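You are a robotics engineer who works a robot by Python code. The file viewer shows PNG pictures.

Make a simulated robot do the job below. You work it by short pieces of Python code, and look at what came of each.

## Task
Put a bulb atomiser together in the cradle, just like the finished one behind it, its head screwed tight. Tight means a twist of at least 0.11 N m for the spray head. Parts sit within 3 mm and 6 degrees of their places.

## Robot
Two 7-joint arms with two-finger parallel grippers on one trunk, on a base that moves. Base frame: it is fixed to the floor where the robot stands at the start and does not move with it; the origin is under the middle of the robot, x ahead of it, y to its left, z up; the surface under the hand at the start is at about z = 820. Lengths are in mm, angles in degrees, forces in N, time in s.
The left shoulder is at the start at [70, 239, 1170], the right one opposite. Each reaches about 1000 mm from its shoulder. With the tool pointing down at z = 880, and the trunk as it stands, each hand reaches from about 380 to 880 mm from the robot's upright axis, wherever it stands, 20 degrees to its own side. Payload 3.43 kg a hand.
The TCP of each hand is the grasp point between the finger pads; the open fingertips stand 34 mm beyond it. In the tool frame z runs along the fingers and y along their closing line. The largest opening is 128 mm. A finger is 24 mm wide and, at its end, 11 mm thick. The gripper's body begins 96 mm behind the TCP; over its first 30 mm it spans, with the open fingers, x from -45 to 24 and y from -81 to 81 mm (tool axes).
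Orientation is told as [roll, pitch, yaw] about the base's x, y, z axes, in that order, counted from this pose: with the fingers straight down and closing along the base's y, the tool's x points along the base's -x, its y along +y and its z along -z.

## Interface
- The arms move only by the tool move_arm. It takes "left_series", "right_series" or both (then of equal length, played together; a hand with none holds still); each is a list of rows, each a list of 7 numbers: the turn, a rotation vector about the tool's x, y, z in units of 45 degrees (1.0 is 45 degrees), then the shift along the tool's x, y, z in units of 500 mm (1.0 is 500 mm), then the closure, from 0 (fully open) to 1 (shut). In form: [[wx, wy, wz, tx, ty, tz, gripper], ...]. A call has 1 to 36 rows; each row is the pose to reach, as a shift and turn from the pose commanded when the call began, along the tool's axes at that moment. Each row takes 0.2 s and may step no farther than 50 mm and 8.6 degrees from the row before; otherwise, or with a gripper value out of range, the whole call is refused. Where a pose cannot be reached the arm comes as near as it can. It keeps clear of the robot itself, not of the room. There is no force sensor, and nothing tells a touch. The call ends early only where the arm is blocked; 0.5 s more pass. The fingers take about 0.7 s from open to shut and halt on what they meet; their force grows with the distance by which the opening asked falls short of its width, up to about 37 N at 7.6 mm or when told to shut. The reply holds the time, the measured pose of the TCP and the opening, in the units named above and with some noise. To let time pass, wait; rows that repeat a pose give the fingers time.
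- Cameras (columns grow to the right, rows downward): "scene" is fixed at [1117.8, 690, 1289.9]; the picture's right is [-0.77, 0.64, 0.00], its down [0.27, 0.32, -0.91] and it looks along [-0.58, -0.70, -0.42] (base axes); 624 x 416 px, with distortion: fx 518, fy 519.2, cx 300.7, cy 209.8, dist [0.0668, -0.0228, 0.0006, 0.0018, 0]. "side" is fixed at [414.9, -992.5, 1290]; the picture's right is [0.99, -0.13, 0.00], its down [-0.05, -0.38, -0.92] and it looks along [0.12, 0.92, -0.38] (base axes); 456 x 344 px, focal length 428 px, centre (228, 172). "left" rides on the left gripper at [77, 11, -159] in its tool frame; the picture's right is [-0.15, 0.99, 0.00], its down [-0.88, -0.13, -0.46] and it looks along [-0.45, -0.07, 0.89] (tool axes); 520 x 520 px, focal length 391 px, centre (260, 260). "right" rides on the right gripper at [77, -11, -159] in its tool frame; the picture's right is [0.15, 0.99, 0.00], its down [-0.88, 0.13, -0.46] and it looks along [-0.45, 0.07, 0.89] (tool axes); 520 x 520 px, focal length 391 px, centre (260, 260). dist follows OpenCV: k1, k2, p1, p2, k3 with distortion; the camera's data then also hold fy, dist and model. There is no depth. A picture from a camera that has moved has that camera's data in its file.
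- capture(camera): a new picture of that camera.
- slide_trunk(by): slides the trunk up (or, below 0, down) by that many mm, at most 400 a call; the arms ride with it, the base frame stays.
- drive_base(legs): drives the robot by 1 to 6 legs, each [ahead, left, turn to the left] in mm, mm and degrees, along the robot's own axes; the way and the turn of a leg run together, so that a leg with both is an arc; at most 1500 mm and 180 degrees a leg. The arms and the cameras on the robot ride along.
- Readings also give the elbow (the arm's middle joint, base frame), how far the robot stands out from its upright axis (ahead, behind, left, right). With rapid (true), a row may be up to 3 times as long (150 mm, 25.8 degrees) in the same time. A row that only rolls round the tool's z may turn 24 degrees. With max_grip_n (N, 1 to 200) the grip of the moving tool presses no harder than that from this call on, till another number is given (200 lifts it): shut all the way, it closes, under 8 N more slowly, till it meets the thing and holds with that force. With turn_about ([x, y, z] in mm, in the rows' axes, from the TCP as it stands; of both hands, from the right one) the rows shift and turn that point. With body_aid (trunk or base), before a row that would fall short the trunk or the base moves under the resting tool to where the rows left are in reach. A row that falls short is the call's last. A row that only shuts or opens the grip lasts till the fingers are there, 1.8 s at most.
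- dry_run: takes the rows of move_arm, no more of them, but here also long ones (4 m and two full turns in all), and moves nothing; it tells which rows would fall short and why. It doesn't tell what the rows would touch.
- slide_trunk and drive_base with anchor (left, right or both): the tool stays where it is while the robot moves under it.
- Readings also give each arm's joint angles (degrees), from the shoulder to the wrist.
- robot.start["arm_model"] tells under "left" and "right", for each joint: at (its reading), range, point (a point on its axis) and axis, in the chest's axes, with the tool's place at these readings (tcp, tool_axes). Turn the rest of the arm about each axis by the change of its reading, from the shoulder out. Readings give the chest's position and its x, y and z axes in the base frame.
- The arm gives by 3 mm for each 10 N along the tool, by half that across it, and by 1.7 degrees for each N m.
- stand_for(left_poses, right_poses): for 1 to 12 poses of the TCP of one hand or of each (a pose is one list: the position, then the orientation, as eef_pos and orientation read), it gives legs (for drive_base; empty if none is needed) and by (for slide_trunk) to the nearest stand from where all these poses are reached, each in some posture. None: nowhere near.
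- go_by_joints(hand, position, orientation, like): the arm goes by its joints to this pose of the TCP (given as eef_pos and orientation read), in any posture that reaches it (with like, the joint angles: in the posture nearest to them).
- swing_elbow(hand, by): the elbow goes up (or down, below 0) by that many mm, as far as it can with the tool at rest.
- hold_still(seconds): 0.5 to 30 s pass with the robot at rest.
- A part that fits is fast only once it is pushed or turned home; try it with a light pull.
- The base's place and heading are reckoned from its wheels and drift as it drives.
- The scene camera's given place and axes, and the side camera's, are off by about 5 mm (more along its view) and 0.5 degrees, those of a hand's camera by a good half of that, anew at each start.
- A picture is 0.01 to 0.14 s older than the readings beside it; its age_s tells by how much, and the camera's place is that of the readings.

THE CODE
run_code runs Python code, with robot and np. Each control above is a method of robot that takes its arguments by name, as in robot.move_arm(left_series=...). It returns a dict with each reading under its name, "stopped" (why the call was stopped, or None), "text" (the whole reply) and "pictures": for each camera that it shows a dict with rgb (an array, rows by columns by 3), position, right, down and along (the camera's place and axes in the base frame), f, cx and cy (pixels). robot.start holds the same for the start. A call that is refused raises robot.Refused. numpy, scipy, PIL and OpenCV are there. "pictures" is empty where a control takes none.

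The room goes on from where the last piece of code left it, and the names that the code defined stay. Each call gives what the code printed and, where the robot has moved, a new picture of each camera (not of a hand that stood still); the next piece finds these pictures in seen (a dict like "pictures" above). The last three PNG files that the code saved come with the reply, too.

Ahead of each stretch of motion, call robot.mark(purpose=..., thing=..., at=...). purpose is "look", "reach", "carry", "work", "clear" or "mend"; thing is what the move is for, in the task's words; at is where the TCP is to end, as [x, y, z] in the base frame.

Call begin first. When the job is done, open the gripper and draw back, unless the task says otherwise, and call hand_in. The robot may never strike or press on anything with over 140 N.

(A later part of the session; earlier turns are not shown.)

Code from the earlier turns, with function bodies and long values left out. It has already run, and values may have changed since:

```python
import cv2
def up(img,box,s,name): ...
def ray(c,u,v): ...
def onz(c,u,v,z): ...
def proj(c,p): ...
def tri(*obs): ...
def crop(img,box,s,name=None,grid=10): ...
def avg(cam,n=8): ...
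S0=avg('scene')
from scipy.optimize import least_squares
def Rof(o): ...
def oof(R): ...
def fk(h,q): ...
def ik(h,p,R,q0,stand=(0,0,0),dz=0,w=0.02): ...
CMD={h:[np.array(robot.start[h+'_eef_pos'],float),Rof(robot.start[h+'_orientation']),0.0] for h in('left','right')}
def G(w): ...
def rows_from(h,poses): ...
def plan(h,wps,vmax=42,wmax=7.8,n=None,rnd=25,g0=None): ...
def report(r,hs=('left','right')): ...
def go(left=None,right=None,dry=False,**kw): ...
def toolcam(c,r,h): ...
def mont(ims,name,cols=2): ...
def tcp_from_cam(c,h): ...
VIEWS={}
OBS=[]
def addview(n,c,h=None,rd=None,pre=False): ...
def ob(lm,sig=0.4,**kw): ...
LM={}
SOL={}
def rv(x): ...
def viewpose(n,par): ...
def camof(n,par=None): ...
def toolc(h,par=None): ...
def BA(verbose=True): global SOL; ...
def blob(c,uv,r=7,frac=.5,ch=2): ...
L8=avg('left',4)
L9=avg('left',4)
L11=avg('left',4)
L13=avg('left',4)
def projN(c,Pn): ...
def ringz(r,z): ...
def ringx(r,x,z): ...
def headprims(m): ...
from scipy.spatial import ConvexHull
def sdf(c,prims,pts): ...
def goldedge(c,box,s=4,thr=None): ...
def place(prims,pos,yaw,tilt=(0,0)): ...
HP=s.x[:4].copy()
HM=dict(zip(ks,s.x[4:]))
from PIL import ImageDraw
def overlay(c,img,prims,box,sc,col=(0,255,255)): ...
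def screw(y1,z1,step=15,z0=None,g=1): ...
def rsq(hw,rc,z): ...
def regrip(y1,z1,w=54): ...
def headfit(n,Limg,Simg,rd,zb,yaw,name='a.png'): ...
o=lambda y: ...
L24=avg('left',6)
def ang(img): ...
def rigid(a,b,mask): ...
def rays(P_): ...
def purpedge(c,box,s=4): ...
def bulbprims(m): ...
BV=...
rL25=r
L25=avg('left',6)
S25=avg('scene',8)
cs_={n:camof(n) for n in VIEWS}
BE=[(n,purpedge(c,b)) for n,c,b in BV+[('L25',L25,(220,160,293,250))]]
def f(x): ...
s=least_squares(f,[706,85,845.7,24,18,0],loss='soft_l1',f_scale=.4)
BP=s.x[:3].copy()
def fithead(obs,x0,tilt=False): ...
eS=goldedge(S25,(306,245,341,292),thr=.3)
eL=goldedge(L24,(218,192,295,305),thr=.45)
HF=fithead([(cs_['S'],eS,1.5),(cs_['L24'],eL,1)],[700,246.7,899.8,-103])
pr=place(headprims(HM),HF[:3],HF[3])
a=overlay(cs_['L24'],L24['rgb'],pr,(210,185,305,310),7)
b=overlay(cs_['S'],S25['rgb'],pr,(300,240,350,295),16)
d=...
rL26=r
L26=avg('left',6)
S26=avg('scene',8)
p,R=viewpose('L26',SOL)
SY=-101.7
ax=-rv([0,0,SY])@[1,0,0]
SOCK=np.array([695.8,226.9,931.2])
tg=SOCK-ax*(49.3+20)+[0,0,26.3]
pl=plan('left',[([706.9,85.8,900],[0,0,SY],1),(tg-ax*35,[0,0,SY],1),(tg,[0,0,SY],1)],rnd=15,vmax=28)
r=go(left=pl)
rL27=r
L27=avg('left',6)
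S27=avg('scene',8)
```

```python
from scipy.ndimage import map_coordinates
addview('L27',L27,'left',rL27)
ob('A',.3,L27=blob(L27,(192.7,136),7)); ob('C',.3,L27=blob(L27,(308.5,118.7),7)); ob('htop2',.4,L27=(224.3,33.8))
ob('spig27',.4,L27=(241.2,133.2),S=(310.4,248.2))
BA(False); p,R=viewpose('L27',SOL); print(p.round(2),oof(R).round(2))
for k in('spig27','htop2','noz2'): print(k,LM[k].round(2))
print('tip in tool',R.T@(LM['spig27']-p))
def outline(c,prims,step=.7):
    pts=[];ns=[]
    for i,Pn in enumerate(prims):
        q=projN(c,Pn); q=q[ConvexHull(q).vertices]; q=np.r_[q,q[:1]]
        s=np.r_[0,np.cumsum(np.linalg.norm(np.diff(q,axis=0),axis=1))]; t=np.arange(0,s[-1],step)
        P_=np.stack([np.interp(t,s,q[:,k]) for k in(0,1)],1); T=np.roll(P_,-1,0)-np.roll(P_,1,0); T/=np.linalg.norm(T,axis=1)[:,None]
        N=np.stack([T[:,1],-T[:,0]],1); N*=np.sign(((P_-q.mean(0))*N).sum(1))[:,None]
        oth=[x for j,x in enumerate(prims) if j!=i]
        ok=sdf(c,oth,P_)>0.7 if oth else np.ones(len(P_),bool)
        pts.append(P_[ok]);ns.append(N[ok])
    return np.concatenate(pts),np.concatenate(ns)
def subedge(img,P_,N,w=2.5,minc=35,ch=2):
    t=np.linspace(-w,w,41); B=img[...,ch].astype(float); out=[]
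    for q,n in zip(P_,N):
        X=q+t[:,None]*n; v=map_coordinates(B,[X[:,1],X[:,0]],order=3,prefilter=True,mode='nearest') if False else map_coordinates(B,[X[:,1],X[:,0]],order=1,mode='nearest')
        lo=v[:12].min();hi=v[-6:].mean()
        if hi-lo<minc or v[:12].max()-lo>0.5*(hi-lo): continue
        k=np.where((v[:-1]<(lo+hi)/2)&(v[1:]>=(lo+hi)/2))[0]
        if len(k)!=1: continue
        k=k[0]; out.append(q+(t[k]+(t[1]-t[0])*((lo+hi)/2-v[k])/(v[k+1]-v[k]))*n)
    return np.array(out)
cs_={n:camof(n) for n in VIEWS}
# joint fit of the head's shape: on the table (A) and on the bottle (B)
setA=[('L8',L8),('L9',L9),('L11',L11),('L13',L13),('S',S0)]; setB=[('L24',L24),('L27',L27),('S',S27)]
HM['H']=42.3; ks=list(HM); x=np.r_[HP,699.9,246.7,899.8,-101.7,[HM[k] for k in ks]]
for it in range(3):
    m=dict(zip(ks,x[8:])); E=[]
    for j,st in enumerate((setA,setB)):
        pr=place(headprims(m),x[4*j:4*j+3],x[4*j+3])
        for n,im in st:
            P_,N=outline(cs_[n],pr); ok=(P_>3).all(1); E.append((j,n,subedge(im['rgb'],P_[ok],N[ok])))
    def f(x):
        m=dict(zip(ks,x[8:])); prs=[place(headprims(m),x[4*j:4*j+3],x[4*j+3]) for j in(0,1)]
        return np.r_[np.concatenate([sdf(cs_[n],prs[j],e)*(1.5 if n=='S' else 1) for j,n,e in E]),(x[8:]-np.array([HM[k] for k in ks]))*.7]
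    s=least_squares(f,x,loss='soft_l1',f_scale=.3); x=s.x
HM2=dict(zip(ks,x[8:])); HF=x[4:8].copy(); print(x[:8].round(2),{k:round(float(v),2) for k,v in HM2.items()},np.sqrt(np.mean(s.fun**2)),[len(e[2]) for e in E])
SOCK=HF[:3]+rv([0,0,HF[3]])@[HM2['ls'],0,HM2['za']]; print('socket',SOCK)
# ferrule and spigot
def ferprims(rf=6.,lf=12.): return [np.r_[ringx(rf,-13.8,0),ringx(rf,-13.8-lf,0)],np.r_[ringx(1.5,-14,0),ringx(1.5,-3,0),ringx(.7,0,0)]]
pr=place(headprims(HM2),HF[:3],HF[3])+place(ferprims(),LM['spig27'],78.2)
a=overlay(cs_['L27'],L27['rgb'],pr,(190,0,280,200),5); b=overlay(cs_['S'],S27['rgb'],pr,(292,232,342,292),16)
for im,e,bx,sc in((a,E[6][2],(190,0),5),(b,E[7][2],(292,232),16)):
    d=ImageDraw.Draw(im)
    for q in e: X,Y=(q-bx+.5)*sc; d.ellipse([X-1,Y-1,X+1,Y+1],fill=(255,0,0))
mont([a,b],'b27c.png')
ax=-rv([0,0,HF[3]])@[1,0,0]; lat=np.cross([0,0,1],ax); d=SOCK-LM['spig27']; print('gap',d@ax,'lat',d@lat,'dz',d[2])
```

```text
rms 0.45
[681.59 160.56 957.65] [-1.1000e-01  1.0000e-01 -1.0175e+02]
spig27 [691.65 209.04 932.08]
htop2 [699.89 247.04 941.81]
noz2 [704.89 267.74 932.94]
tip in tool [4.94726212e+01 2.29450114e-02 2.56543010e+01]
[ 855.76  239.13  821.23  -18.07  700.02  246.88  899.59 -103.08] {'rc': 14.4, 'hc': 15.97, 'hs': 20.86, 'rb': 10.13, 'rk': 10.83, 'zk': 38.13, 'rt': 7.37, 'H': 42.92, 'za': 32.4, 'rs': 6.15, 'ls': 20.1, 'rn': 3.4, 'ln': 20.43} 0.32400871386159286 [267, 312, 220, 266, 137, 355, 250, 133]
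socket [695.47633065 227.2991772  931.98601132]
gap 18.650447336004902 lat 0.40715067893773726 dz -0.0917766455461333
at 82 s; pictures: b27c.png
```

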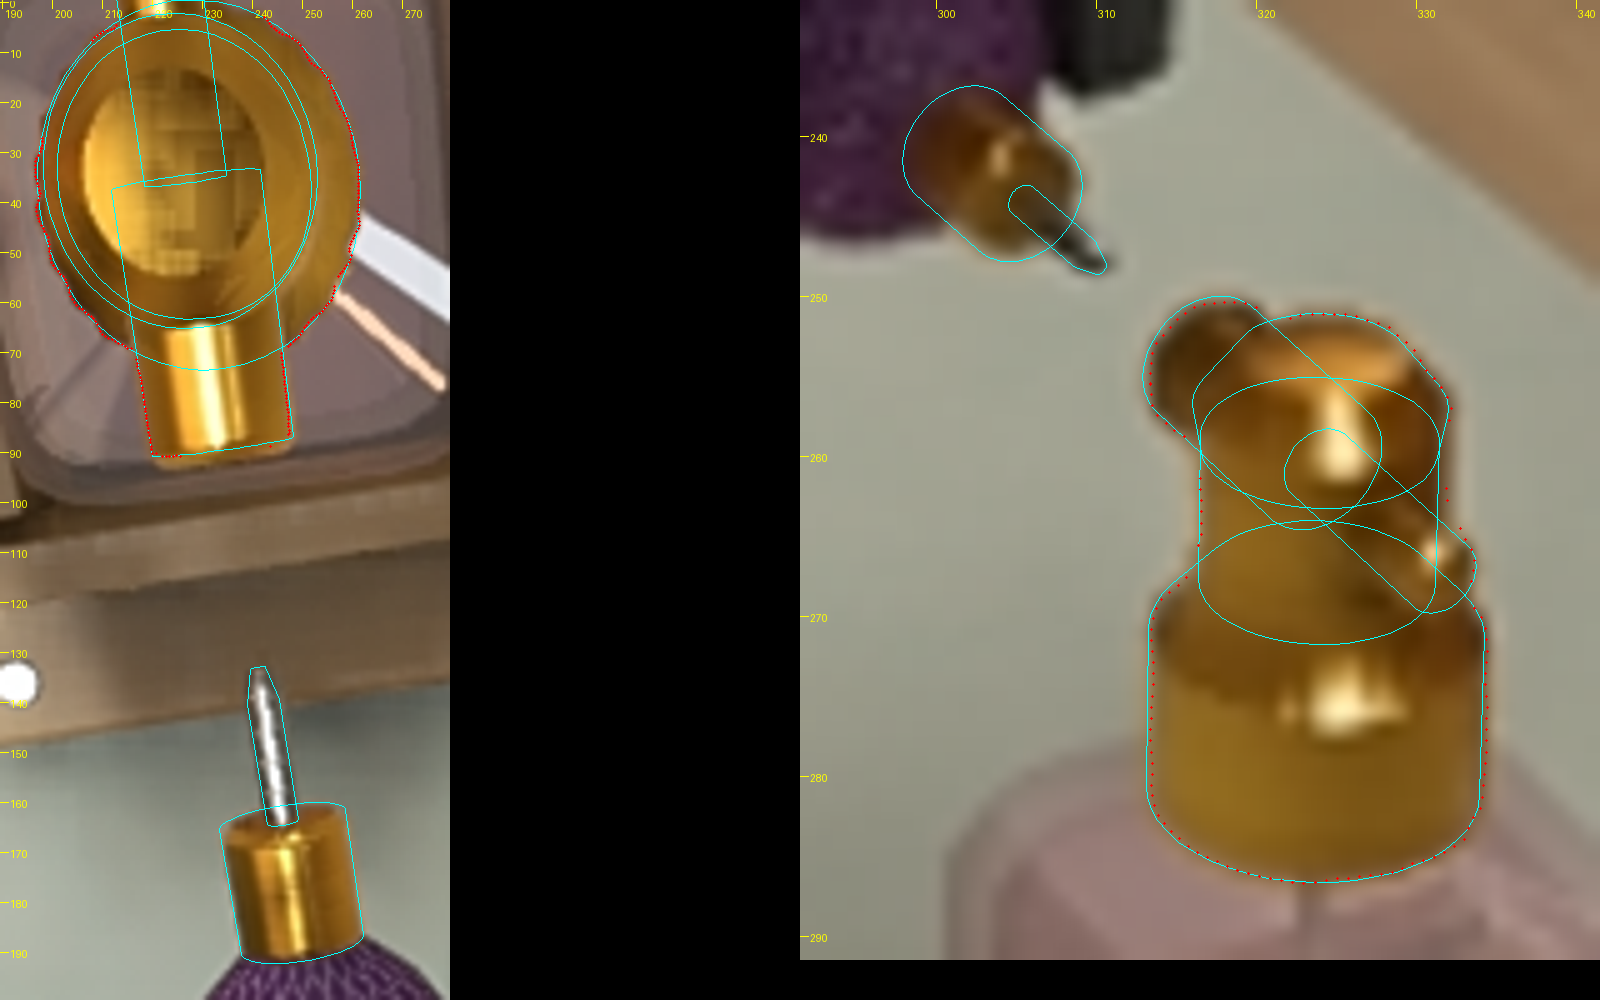

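```python
TIP=np.array([49.45,0.03,25.5])
SY=-102.8; ax=-rv([0,0,SY])@[1,0,0]; lat=np.cross([0,0,1],ax)
SOCK=HF[:3]+rv([0,0,HF[3]])@[20.9,0,HM2['za']-0.2]
CMD['left'][0]=p.copy(); CMD['left'][1]=R.copy()
oS=np.array([0,0,SY]); tgt=lambda gap: SOCK-ax*gap-Rof(oS)@TIP
pl=[(tgt(g),oS,1) for g in(14,8.5,4.5,2.5)]
r=go(left=pl); rL28=r
L28=avg('left',6);S28=avg('scene',8)
def bulbcheck(n,Li,Si,rd,name):
    addview(n,Li,'left',rd); c=camof(n)
    for k in 'AC':
        q=proj(c,LM[k]); u,v=int(q[0]),int(q[1]); patch=Li['rgb'][v-2:v+3,u-2:u+3].astype(float)
        if patch[...,2].mean()>120 and abs(patch[...,0].mean()-patch[...,2].mean())<30: ob(k,.3,**{n:blob(Li,q,7)})
    BA(False); p,R=viewpose(n,SOL); print(n,[o[0] for o in OBS if o[1]==n],p.round(2),oof(R).round(2))
    t=p+R@TIP; d=SOCK-t; print('gap',(d@ax).round(2),'lat',(d@lat).round(2),'dz',d[2].round(2))
    pr=place(headprims(HM2),HF[:3],HF[3])+place(ferprims(),t,oof(R)[2]+180)
    a=overlay(camof(n),Li['rgb'],pr,(195,40,290,210),5); b=overlay(camof('S'),Si['rgb'],pr,(292,232,342,285),16)
    mont([a,b],name); return p,R
p,R=bulbcheck('L28',L28,S28,rL28,'b28.png')
crop(L28['rgb'],(215,100,270,175),12,'b28b.png',5)
```

```text
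t 83.2 stopped None
left [682.8, 175.5, 958.1] [0.2, 0.0, -102.7] w 35.5 cmd [683.8 175.9 957.3] [   0.     0.  -102.8] q [92.7, 21.0, -88.0, 113.6, 93.1, -91.5, -10.1]
rms 0.45
L28 ['A', 'C'] [683.15 176.23 958.35] [ 2.400e-01 -9.000e-02 -1.027e+02]
gap 2.31 lat -0.66 dz -0.99
at 83 s; pictures: scene, left, side, b28.png, b28b.png
```

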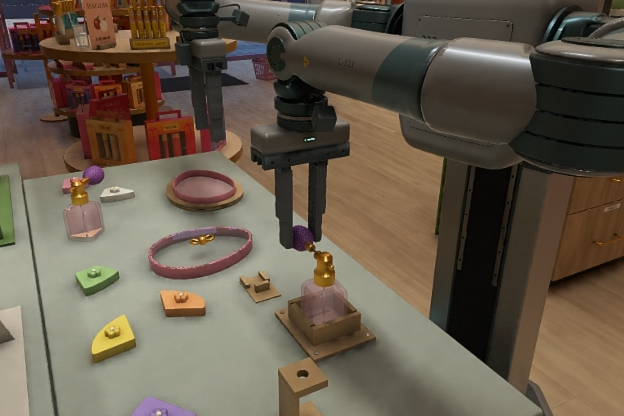

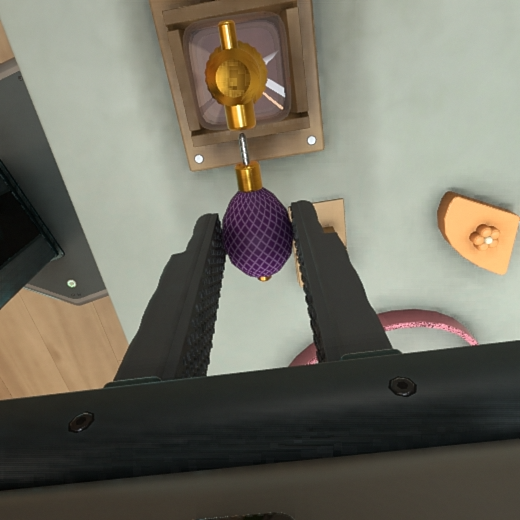

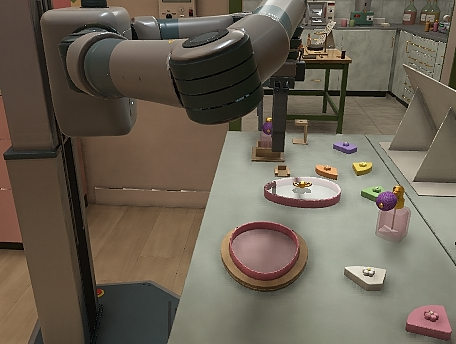

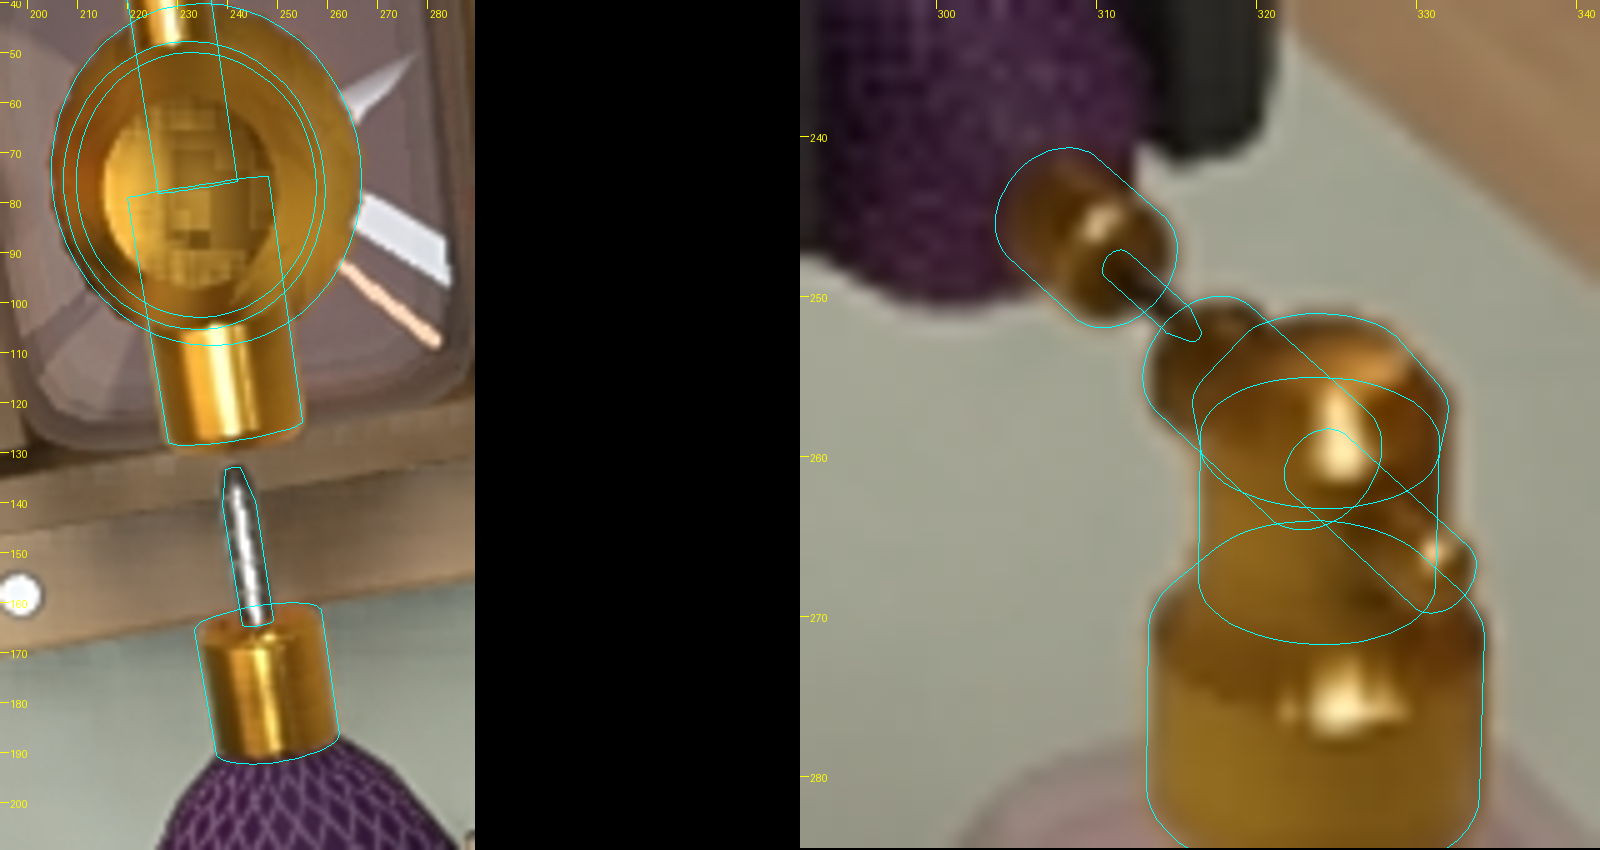

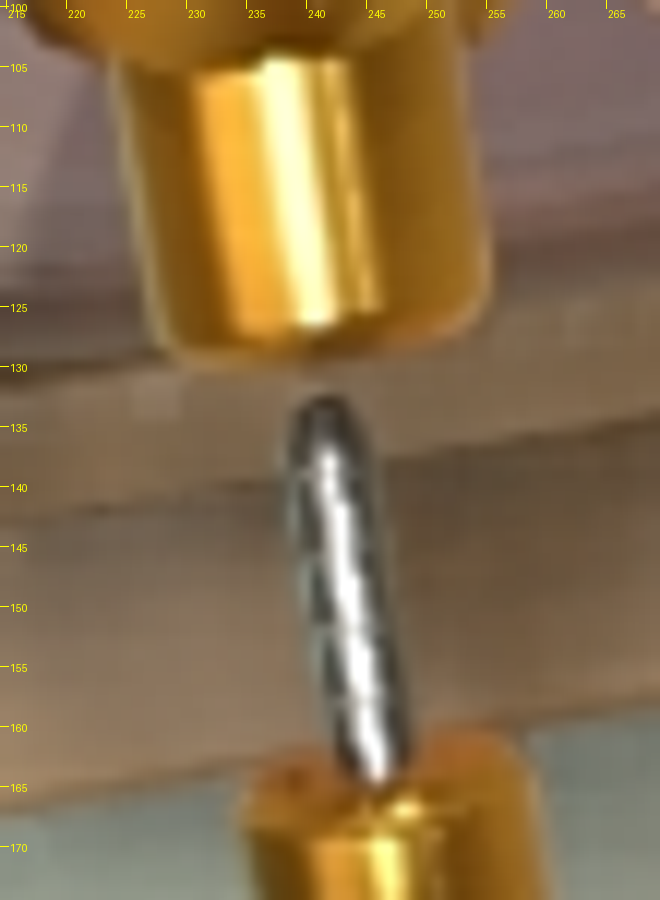

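```python
robot.mark(purpose='work',thing='push the bulb into the socket',at=tgt(-13.8).round(1).tolist())
base=CMD['left'][0]+lat*-0.55+[0,0,-0.9]
pl=[(base+ax*s,oS,1) for s in(0.3,1.5,3.5,6,8.5)]
r=go(left=pl); rL29=r
L29=avg('left',6);S29=avg('scene',8)
p,R=bulbcheck('L29',L29,S29,rL29,'b29.png')
crop(L29['rgb'],(215,110,270,185),12,'b29b.png',5)
```

```text
t 84.6 stopped None
left [685.7, 184.8, 957.6] [0.2, 0.0, -102.8] w 35.5 cmd [686.2 184.  956.4] [   0.     0.  -102.8] q [92.6, 22.1, -88.0, 113.8, 93.0, -91.6, -11.1]
rms 0.45
L29 ['A', 'C'] [686.18 184.32 957.42] [ 2.4000e-01 -7.0000e-02 -1.0278e+02]
gap -6.25 lat 0.58 dz -0.07
at 85 s; pictures: scene, left, side, b29.png, b29b.png
```

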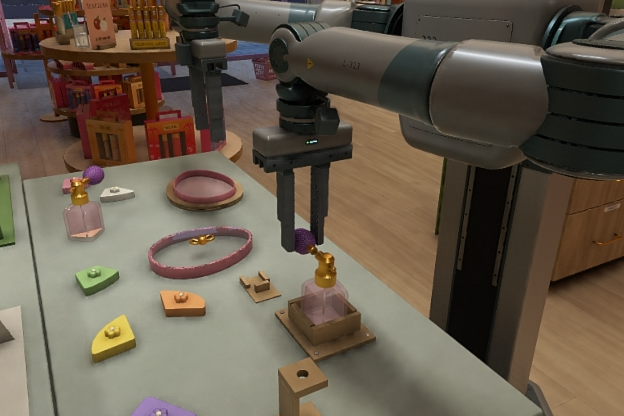

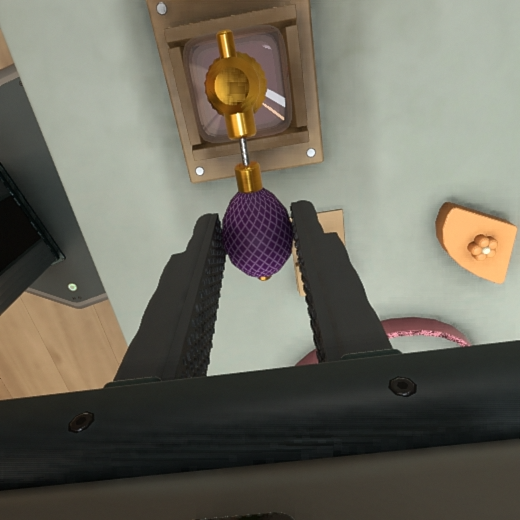

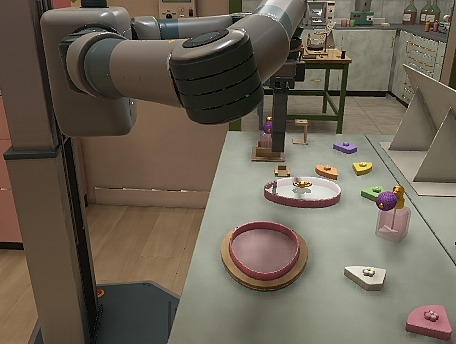

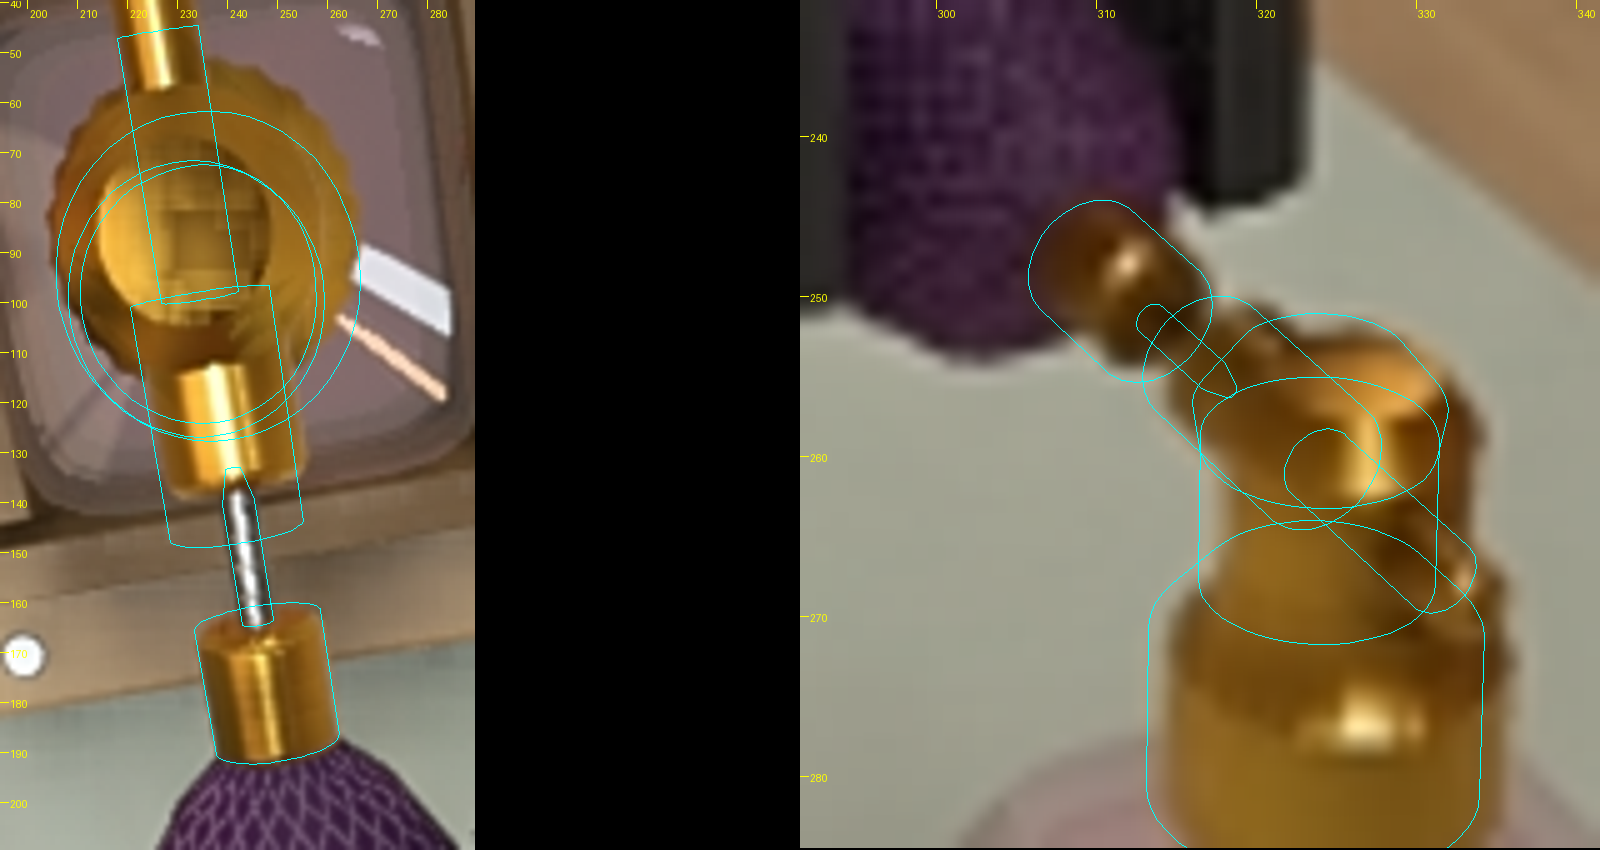

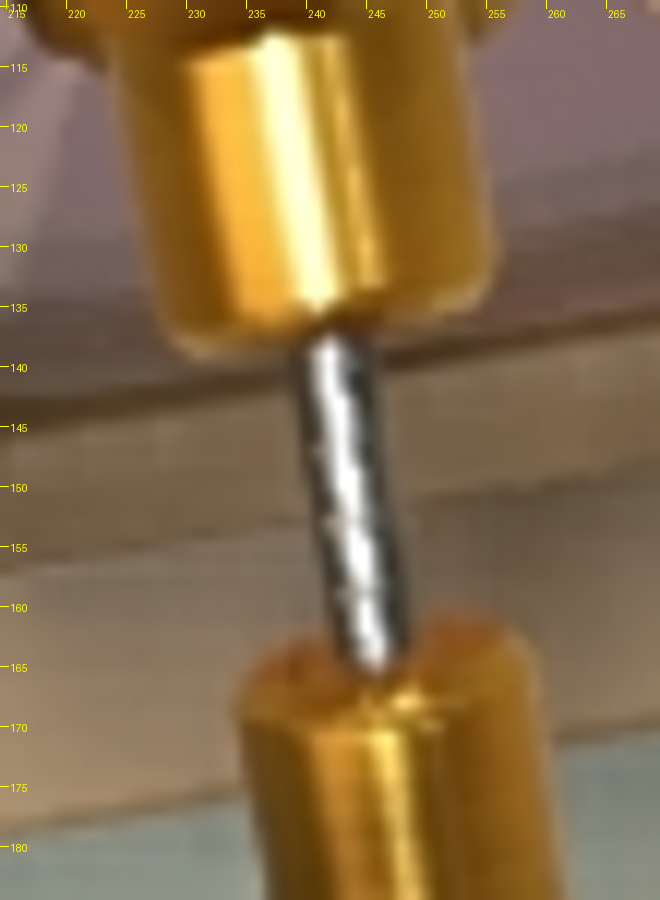

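```python
def poseprims(prims,pos,yaw,pitch,roll=0):
    Rm=rv([0,0,yaw])@rv([0,pitch,0])@rv([roll,0,0]); return [Pn@Rm.T+pos for Pn in prims],Rm
def fittilt(n,Li,Si,x0,name):
    cs={'L':camof(n),'S':camof('S')}; x=np.array(x0,float)
    for it,w in enumerate((4,3,2.5,2.5)):
        pr,_=poseprims(headprims(HM2),x[:3],*x[3:]); E=[]
        for k,im in(('L',Li),('S',Si)):
            P_,N=outline(cs[k],pr); ok=(P_>5).all(1)
            if k=='S': ok&=~((P_[:,0]<322)&(P_[:,1]<258))
            E.append((k,subedge(im['rgb'],P_[ok],N[ok],w=w if k=='L' else 2.5)))
        def f(x):
            pr,_=poseprims(headprims(HM2),x[:3],*x[3:]); return np.concatenate([sdf(cs[k],pr,e)*(1.5 if k=='S' else 1) for k,e in E])
        s=least_squares(f,x,loss='soft_l1',f_scale=.3); x=s.x
    pr,Rm=poseprims(headprims(HM2),x[:3],*x[3:]); sk=x[:3]+Rm@[20.9,0,HM2['za']]
    print('head',x.round(2),'socket',sk.round(2),'moved',((sk-SOCK)@ax).round(2),((sk-SOCK)@lat).round(2),(sk-SOCK)[2].round(2),'rms',np.sqrt(np.mean(s.fun**2)).round(2),[len(e) for k,e in E])
    a=overlay(cs['L'],Li['rgb'],pr,(195,20,290,210),5); b=overlay(cs['S'],Si['rgb'],pr,(295,235,350,295),15)
    mont([a,b],name); return x,Rm,sk
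x29,Rm,sk=fittilt('L29',L29,S29,np.r_[HF[:3]+ax*3.5+[0,0,.8],-103,-2,0],'b29c.png')
mont([crop(L28['rgb'],(150,0,330,180),5),crop(L29['rgb'],(150,0,330,180),5)],'b29d.png')
```

```text
head [ 7.0119e+02  2.5053e+02  9.0069e+02 -1.0174e+02 -1.3200e+00 -1.5000e-01] socket [697.17 230.79 933.56] moved 4.58 -0.89 1.78 rms 0.34 [350, 112]
at 85 s; pictures: b29c.png, b29d.png
```

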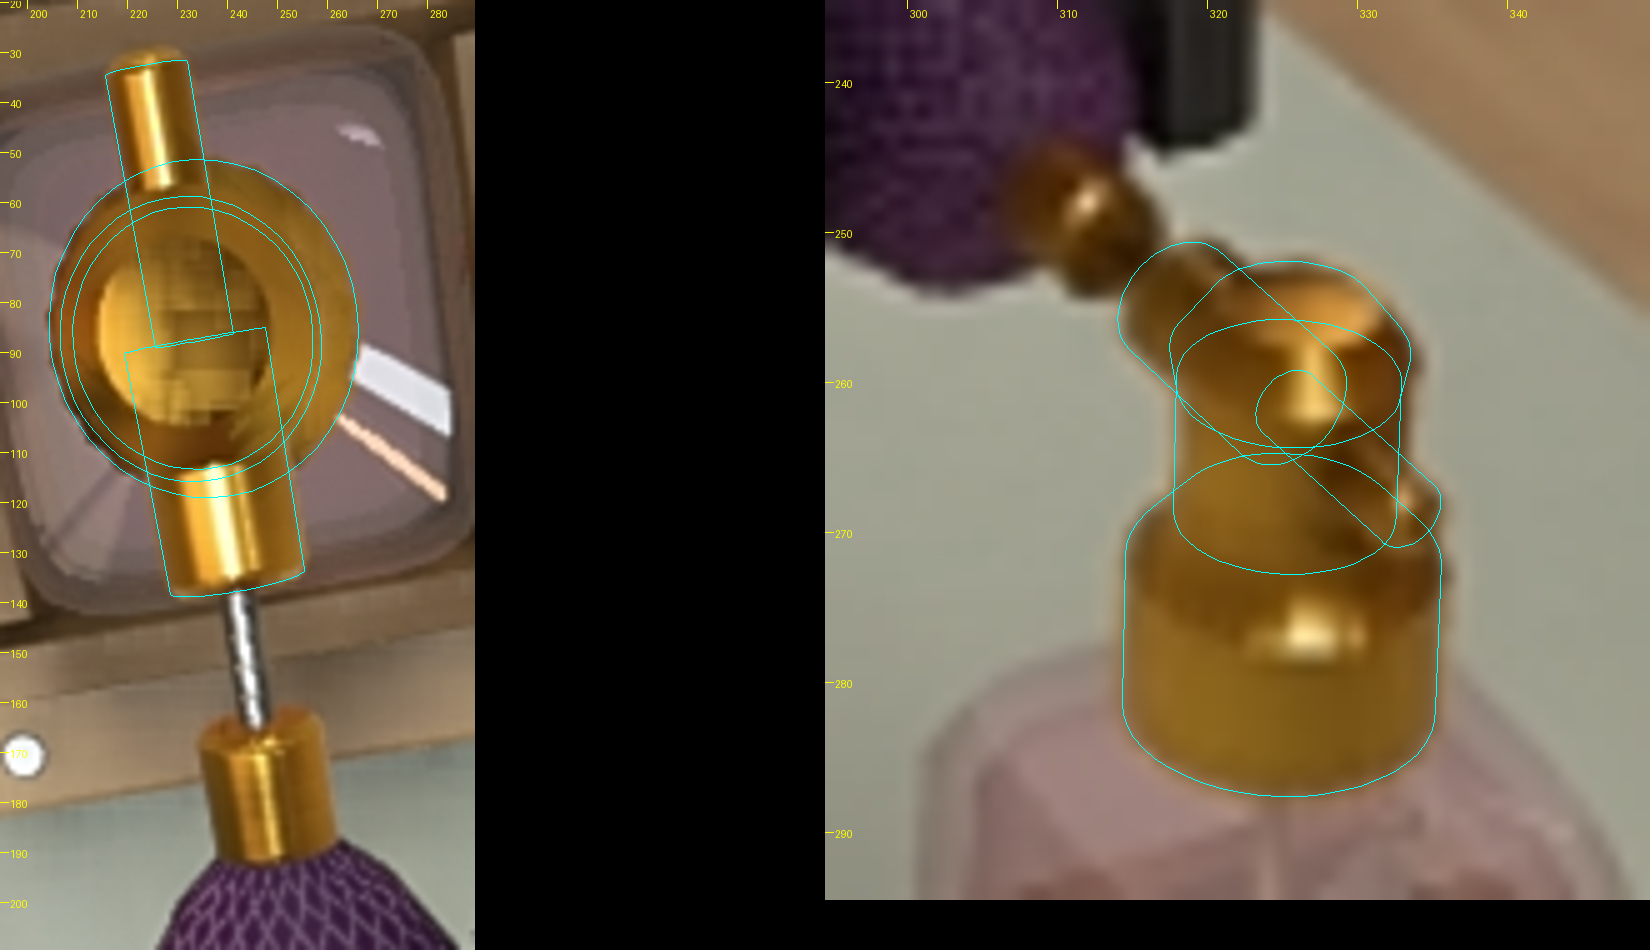

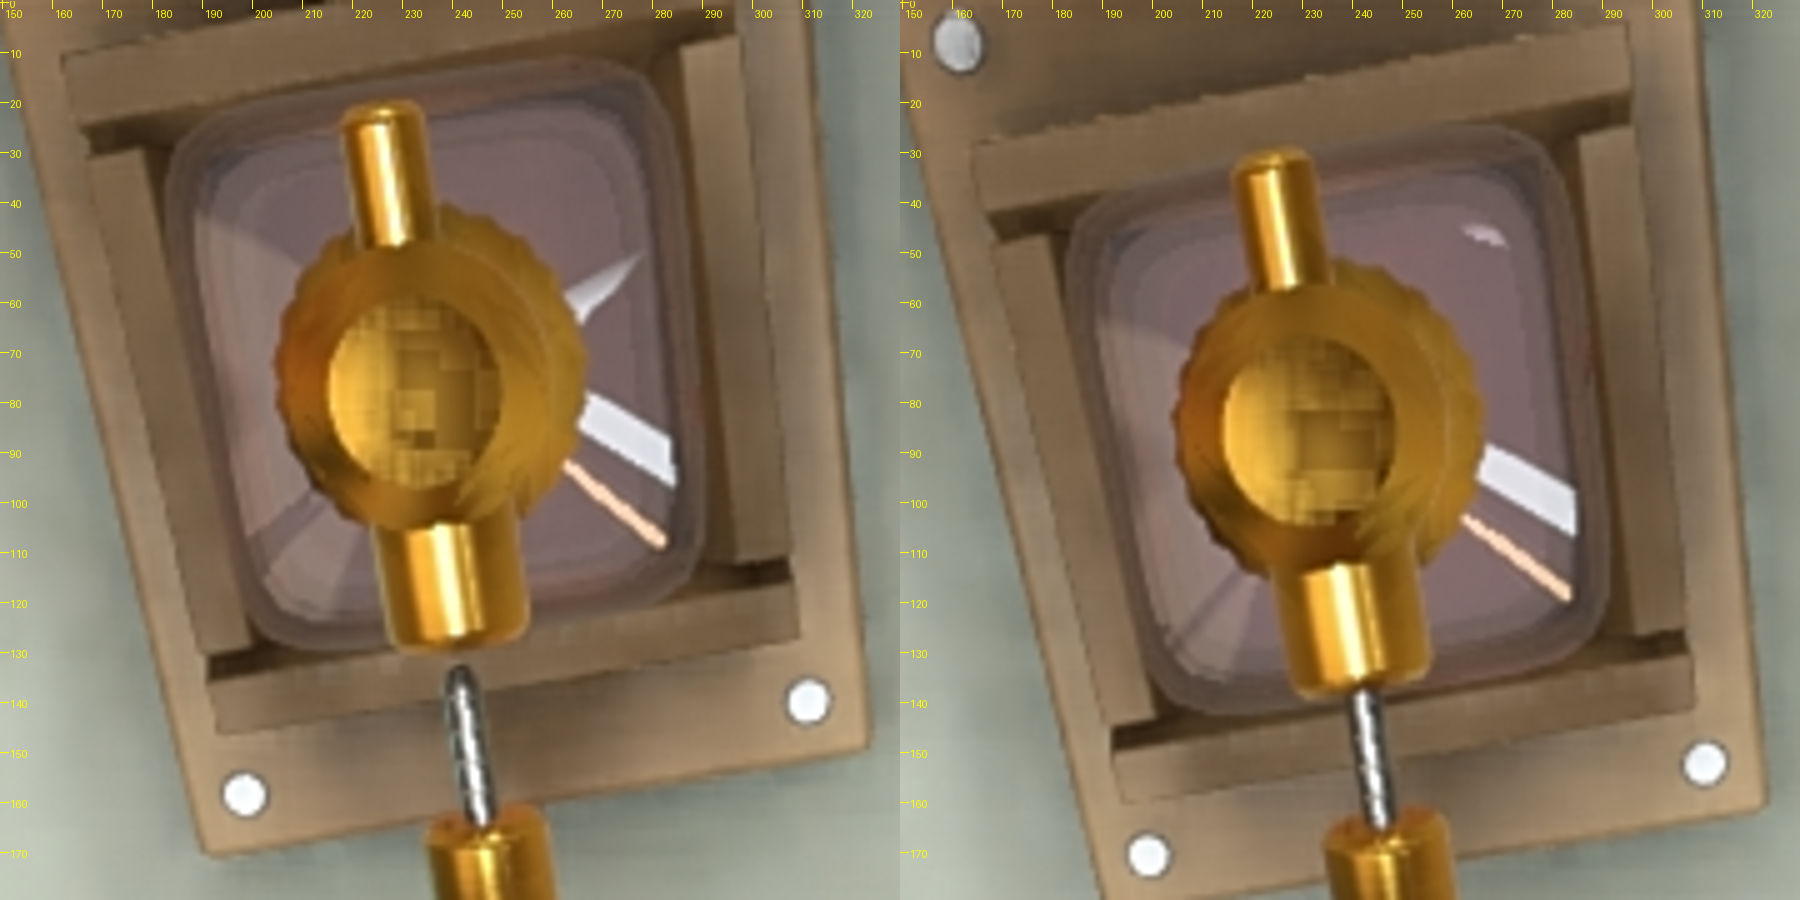

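```python
tl=toolc('left')
BC=np.array([0.1,0.0,26.2])
def bulbshift(La,Lb):
    ga=cv2.cvtColor(La['rgb'],cv2.COLOR_RGB2GRAY);gb=cv2.cvtColor(Lb['rgb'],cv2.COLOR_RGB2GRAY)
    def nrm(g):
        g=g.astype(np.float32); g=g-cv2.GaussianBlur(g,(0,0),4); g=g/np.sqrt(cv2.GaussianBlur(g*g,(0,0),6)+4); return np.clip(128+40*g,0,255).astype(np.uint8)
    ga,gb=nrm(ga),nrm(gb)
    uv=np.array([(u,v) for u in range(232,285,5) for v in range(198,270,5) if ((u-256.5)/27)**2+((v-233)/36)**2<1],np.float32)
    q,st,_=cv2.calcOpticalFlowPyrLK(ga,gb,uv[:,None],None,winSize=(11,11),maxLevel=0,criteria=(3,50,.003))
    q=q[:,0]; Pn=[];keep=[]
    sc=np.array([23.6,17.9,17.9])
    for i,(u,v) in enumerate(uv):
        o_,d=ray(tl,u,v); O=(o_-BC)/sc;Dd=d/sc; a,b,c=Dd@Dd,2*O@Dd,O@O-1; D=b*b-4*a*c
        if D>0 and st[i,0]: Pn.append(o_+d*(-b-np.sqrt(D))/2/a);keep.append(i)
    Pn=np.array(Pn);q=q[keep]
    def f(x): return np.r_[(projN(tl,(Pn-BC)@rv(x[3:]).T+BC+x[:3])-q).ravel(),x[1]*10,x[2]*.5]
    s=least_squares(f,np.zeros(6),loss='soft_l1',f_scale=.2); x=s.x
    print('shift',x[:3].round(2),'rot',x[3:].round(2),'tip ->',((TIP-BC)@rv(x[3:]).T+BC+x[:3]).round(2),'rms',np.sqrt(np.mean(s.fun**2)).round(2),'mean flow',(q-uv[keep]).mean(0).round(2)); return x
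bulbshift(L26,L28); bulbshift(L28,L29)
mont([crop(L28['rgb'],(215,150,300,290),7),crop(L29['rgb'],(215,150,300,290),7)],'b29e.png')
```

```text
shift [-0.01  0.    0.01] rot [-0.06 -0.02 -0.01] tip -> [4.944e+01 2.000e-02 2.553e+01] rms 0.02 mean flow [-0.03  0.01]
shift [-0.04  0.   -0.05] rot [0.04 1.77 0.02] tip -> [49.37  0.05 23.93] rms 0.03 mean flow [0.18 1.1 ]
at 85 s; pictures: b29e.png
```

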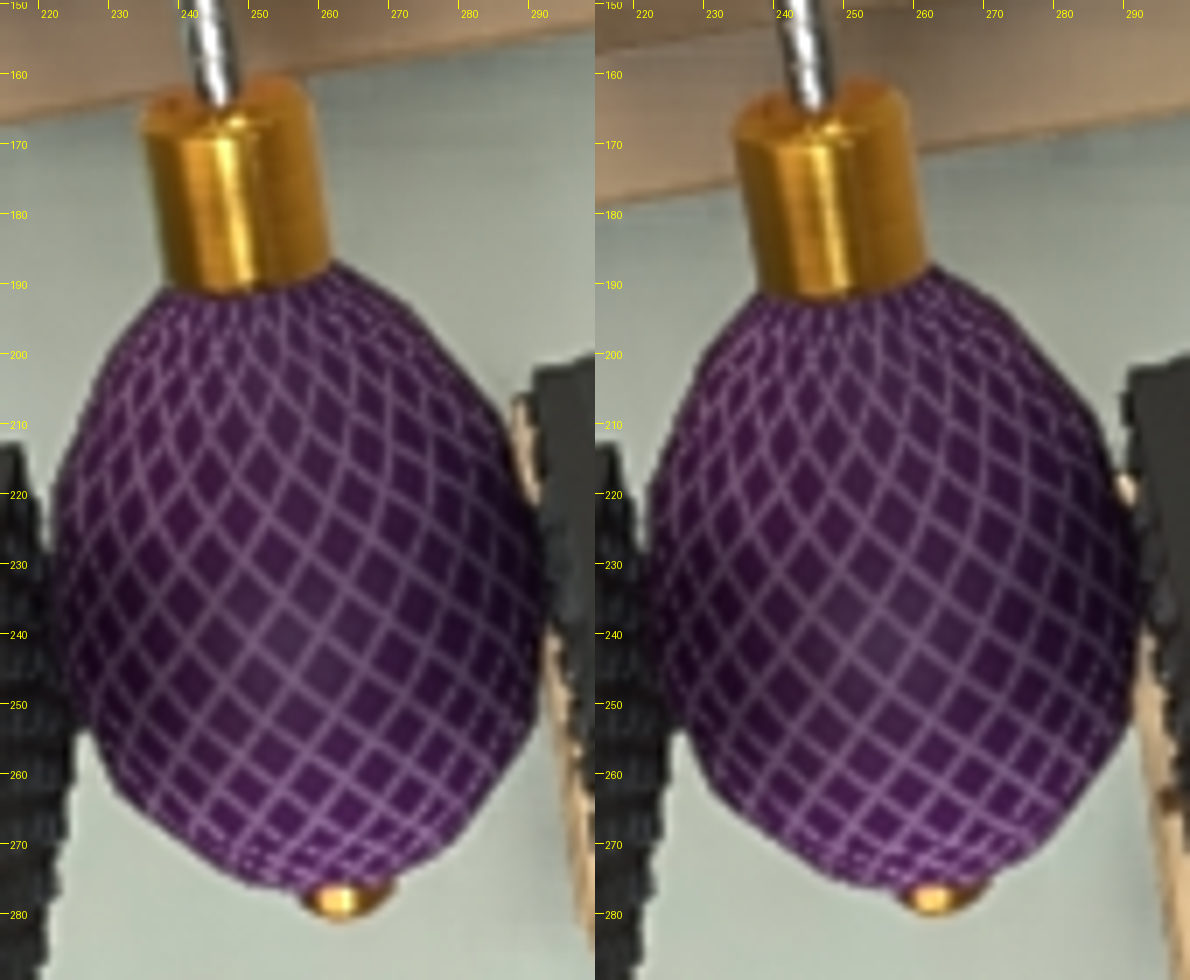

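```python
base=CMD['left'][0]+lat*0.3
pl=[(base+ax*s+[0,0,z],oS,1) for s,z in((0.4,1.8),(1.3,3.3),(2.8,4.0),(4.5,4.4))]
r=go(left=pl); rL30=r
L30=avg('left',6);S30=avg('scene',8)
p,R=bulbcheck('L30',L30,S30,rL30,'b30.png')
bulbshift(L28,L30)
x30,Rm,sk=fittilt('L30',L30,S30,np.r_[x29[:3]+ax*1.5+[0,0,.5],-102,-2.5,0],'b30c.png')
crop(L30['rgb'],(215,110,270,185),12,'b30b.png',5)
```

```text
t 85.8 stopped None
left [687.0, 188.2, 961.6] [0.2, -0.1, -102.8] w 35.5 cmd [686.9 188.5 960.8] [   0.     0.  -102.8] q [92.8, 22.8, -87.7, 114.0, 93.4, -91.7, -11.4]
rms 0.44
L30 ['A', 'C'] [687.1  189.4  961.94] [   0.19   -0.18 -102.82]
gap -11.35 lat 0.36 dz -4.5
shift [-0.04 -0.   -0.  ] rot [0.02 0.53 0.04] tip -> [49.4   0.06 25.04] rms 0.02 mean flow [0.07 0.38]
head [ 7.0117e+02  2.5279e+02  9.0202e+02 -1.0136e+02 -4.3200e+00 -4.3000e-01] socket [697.78 234.7  935.9 ] moved 8.53 -0.61 4.11 rms 0.42 [341, 114]
at 86 s; pictures: scene, left, side, b30.png, b30c.png, b30b.png
```

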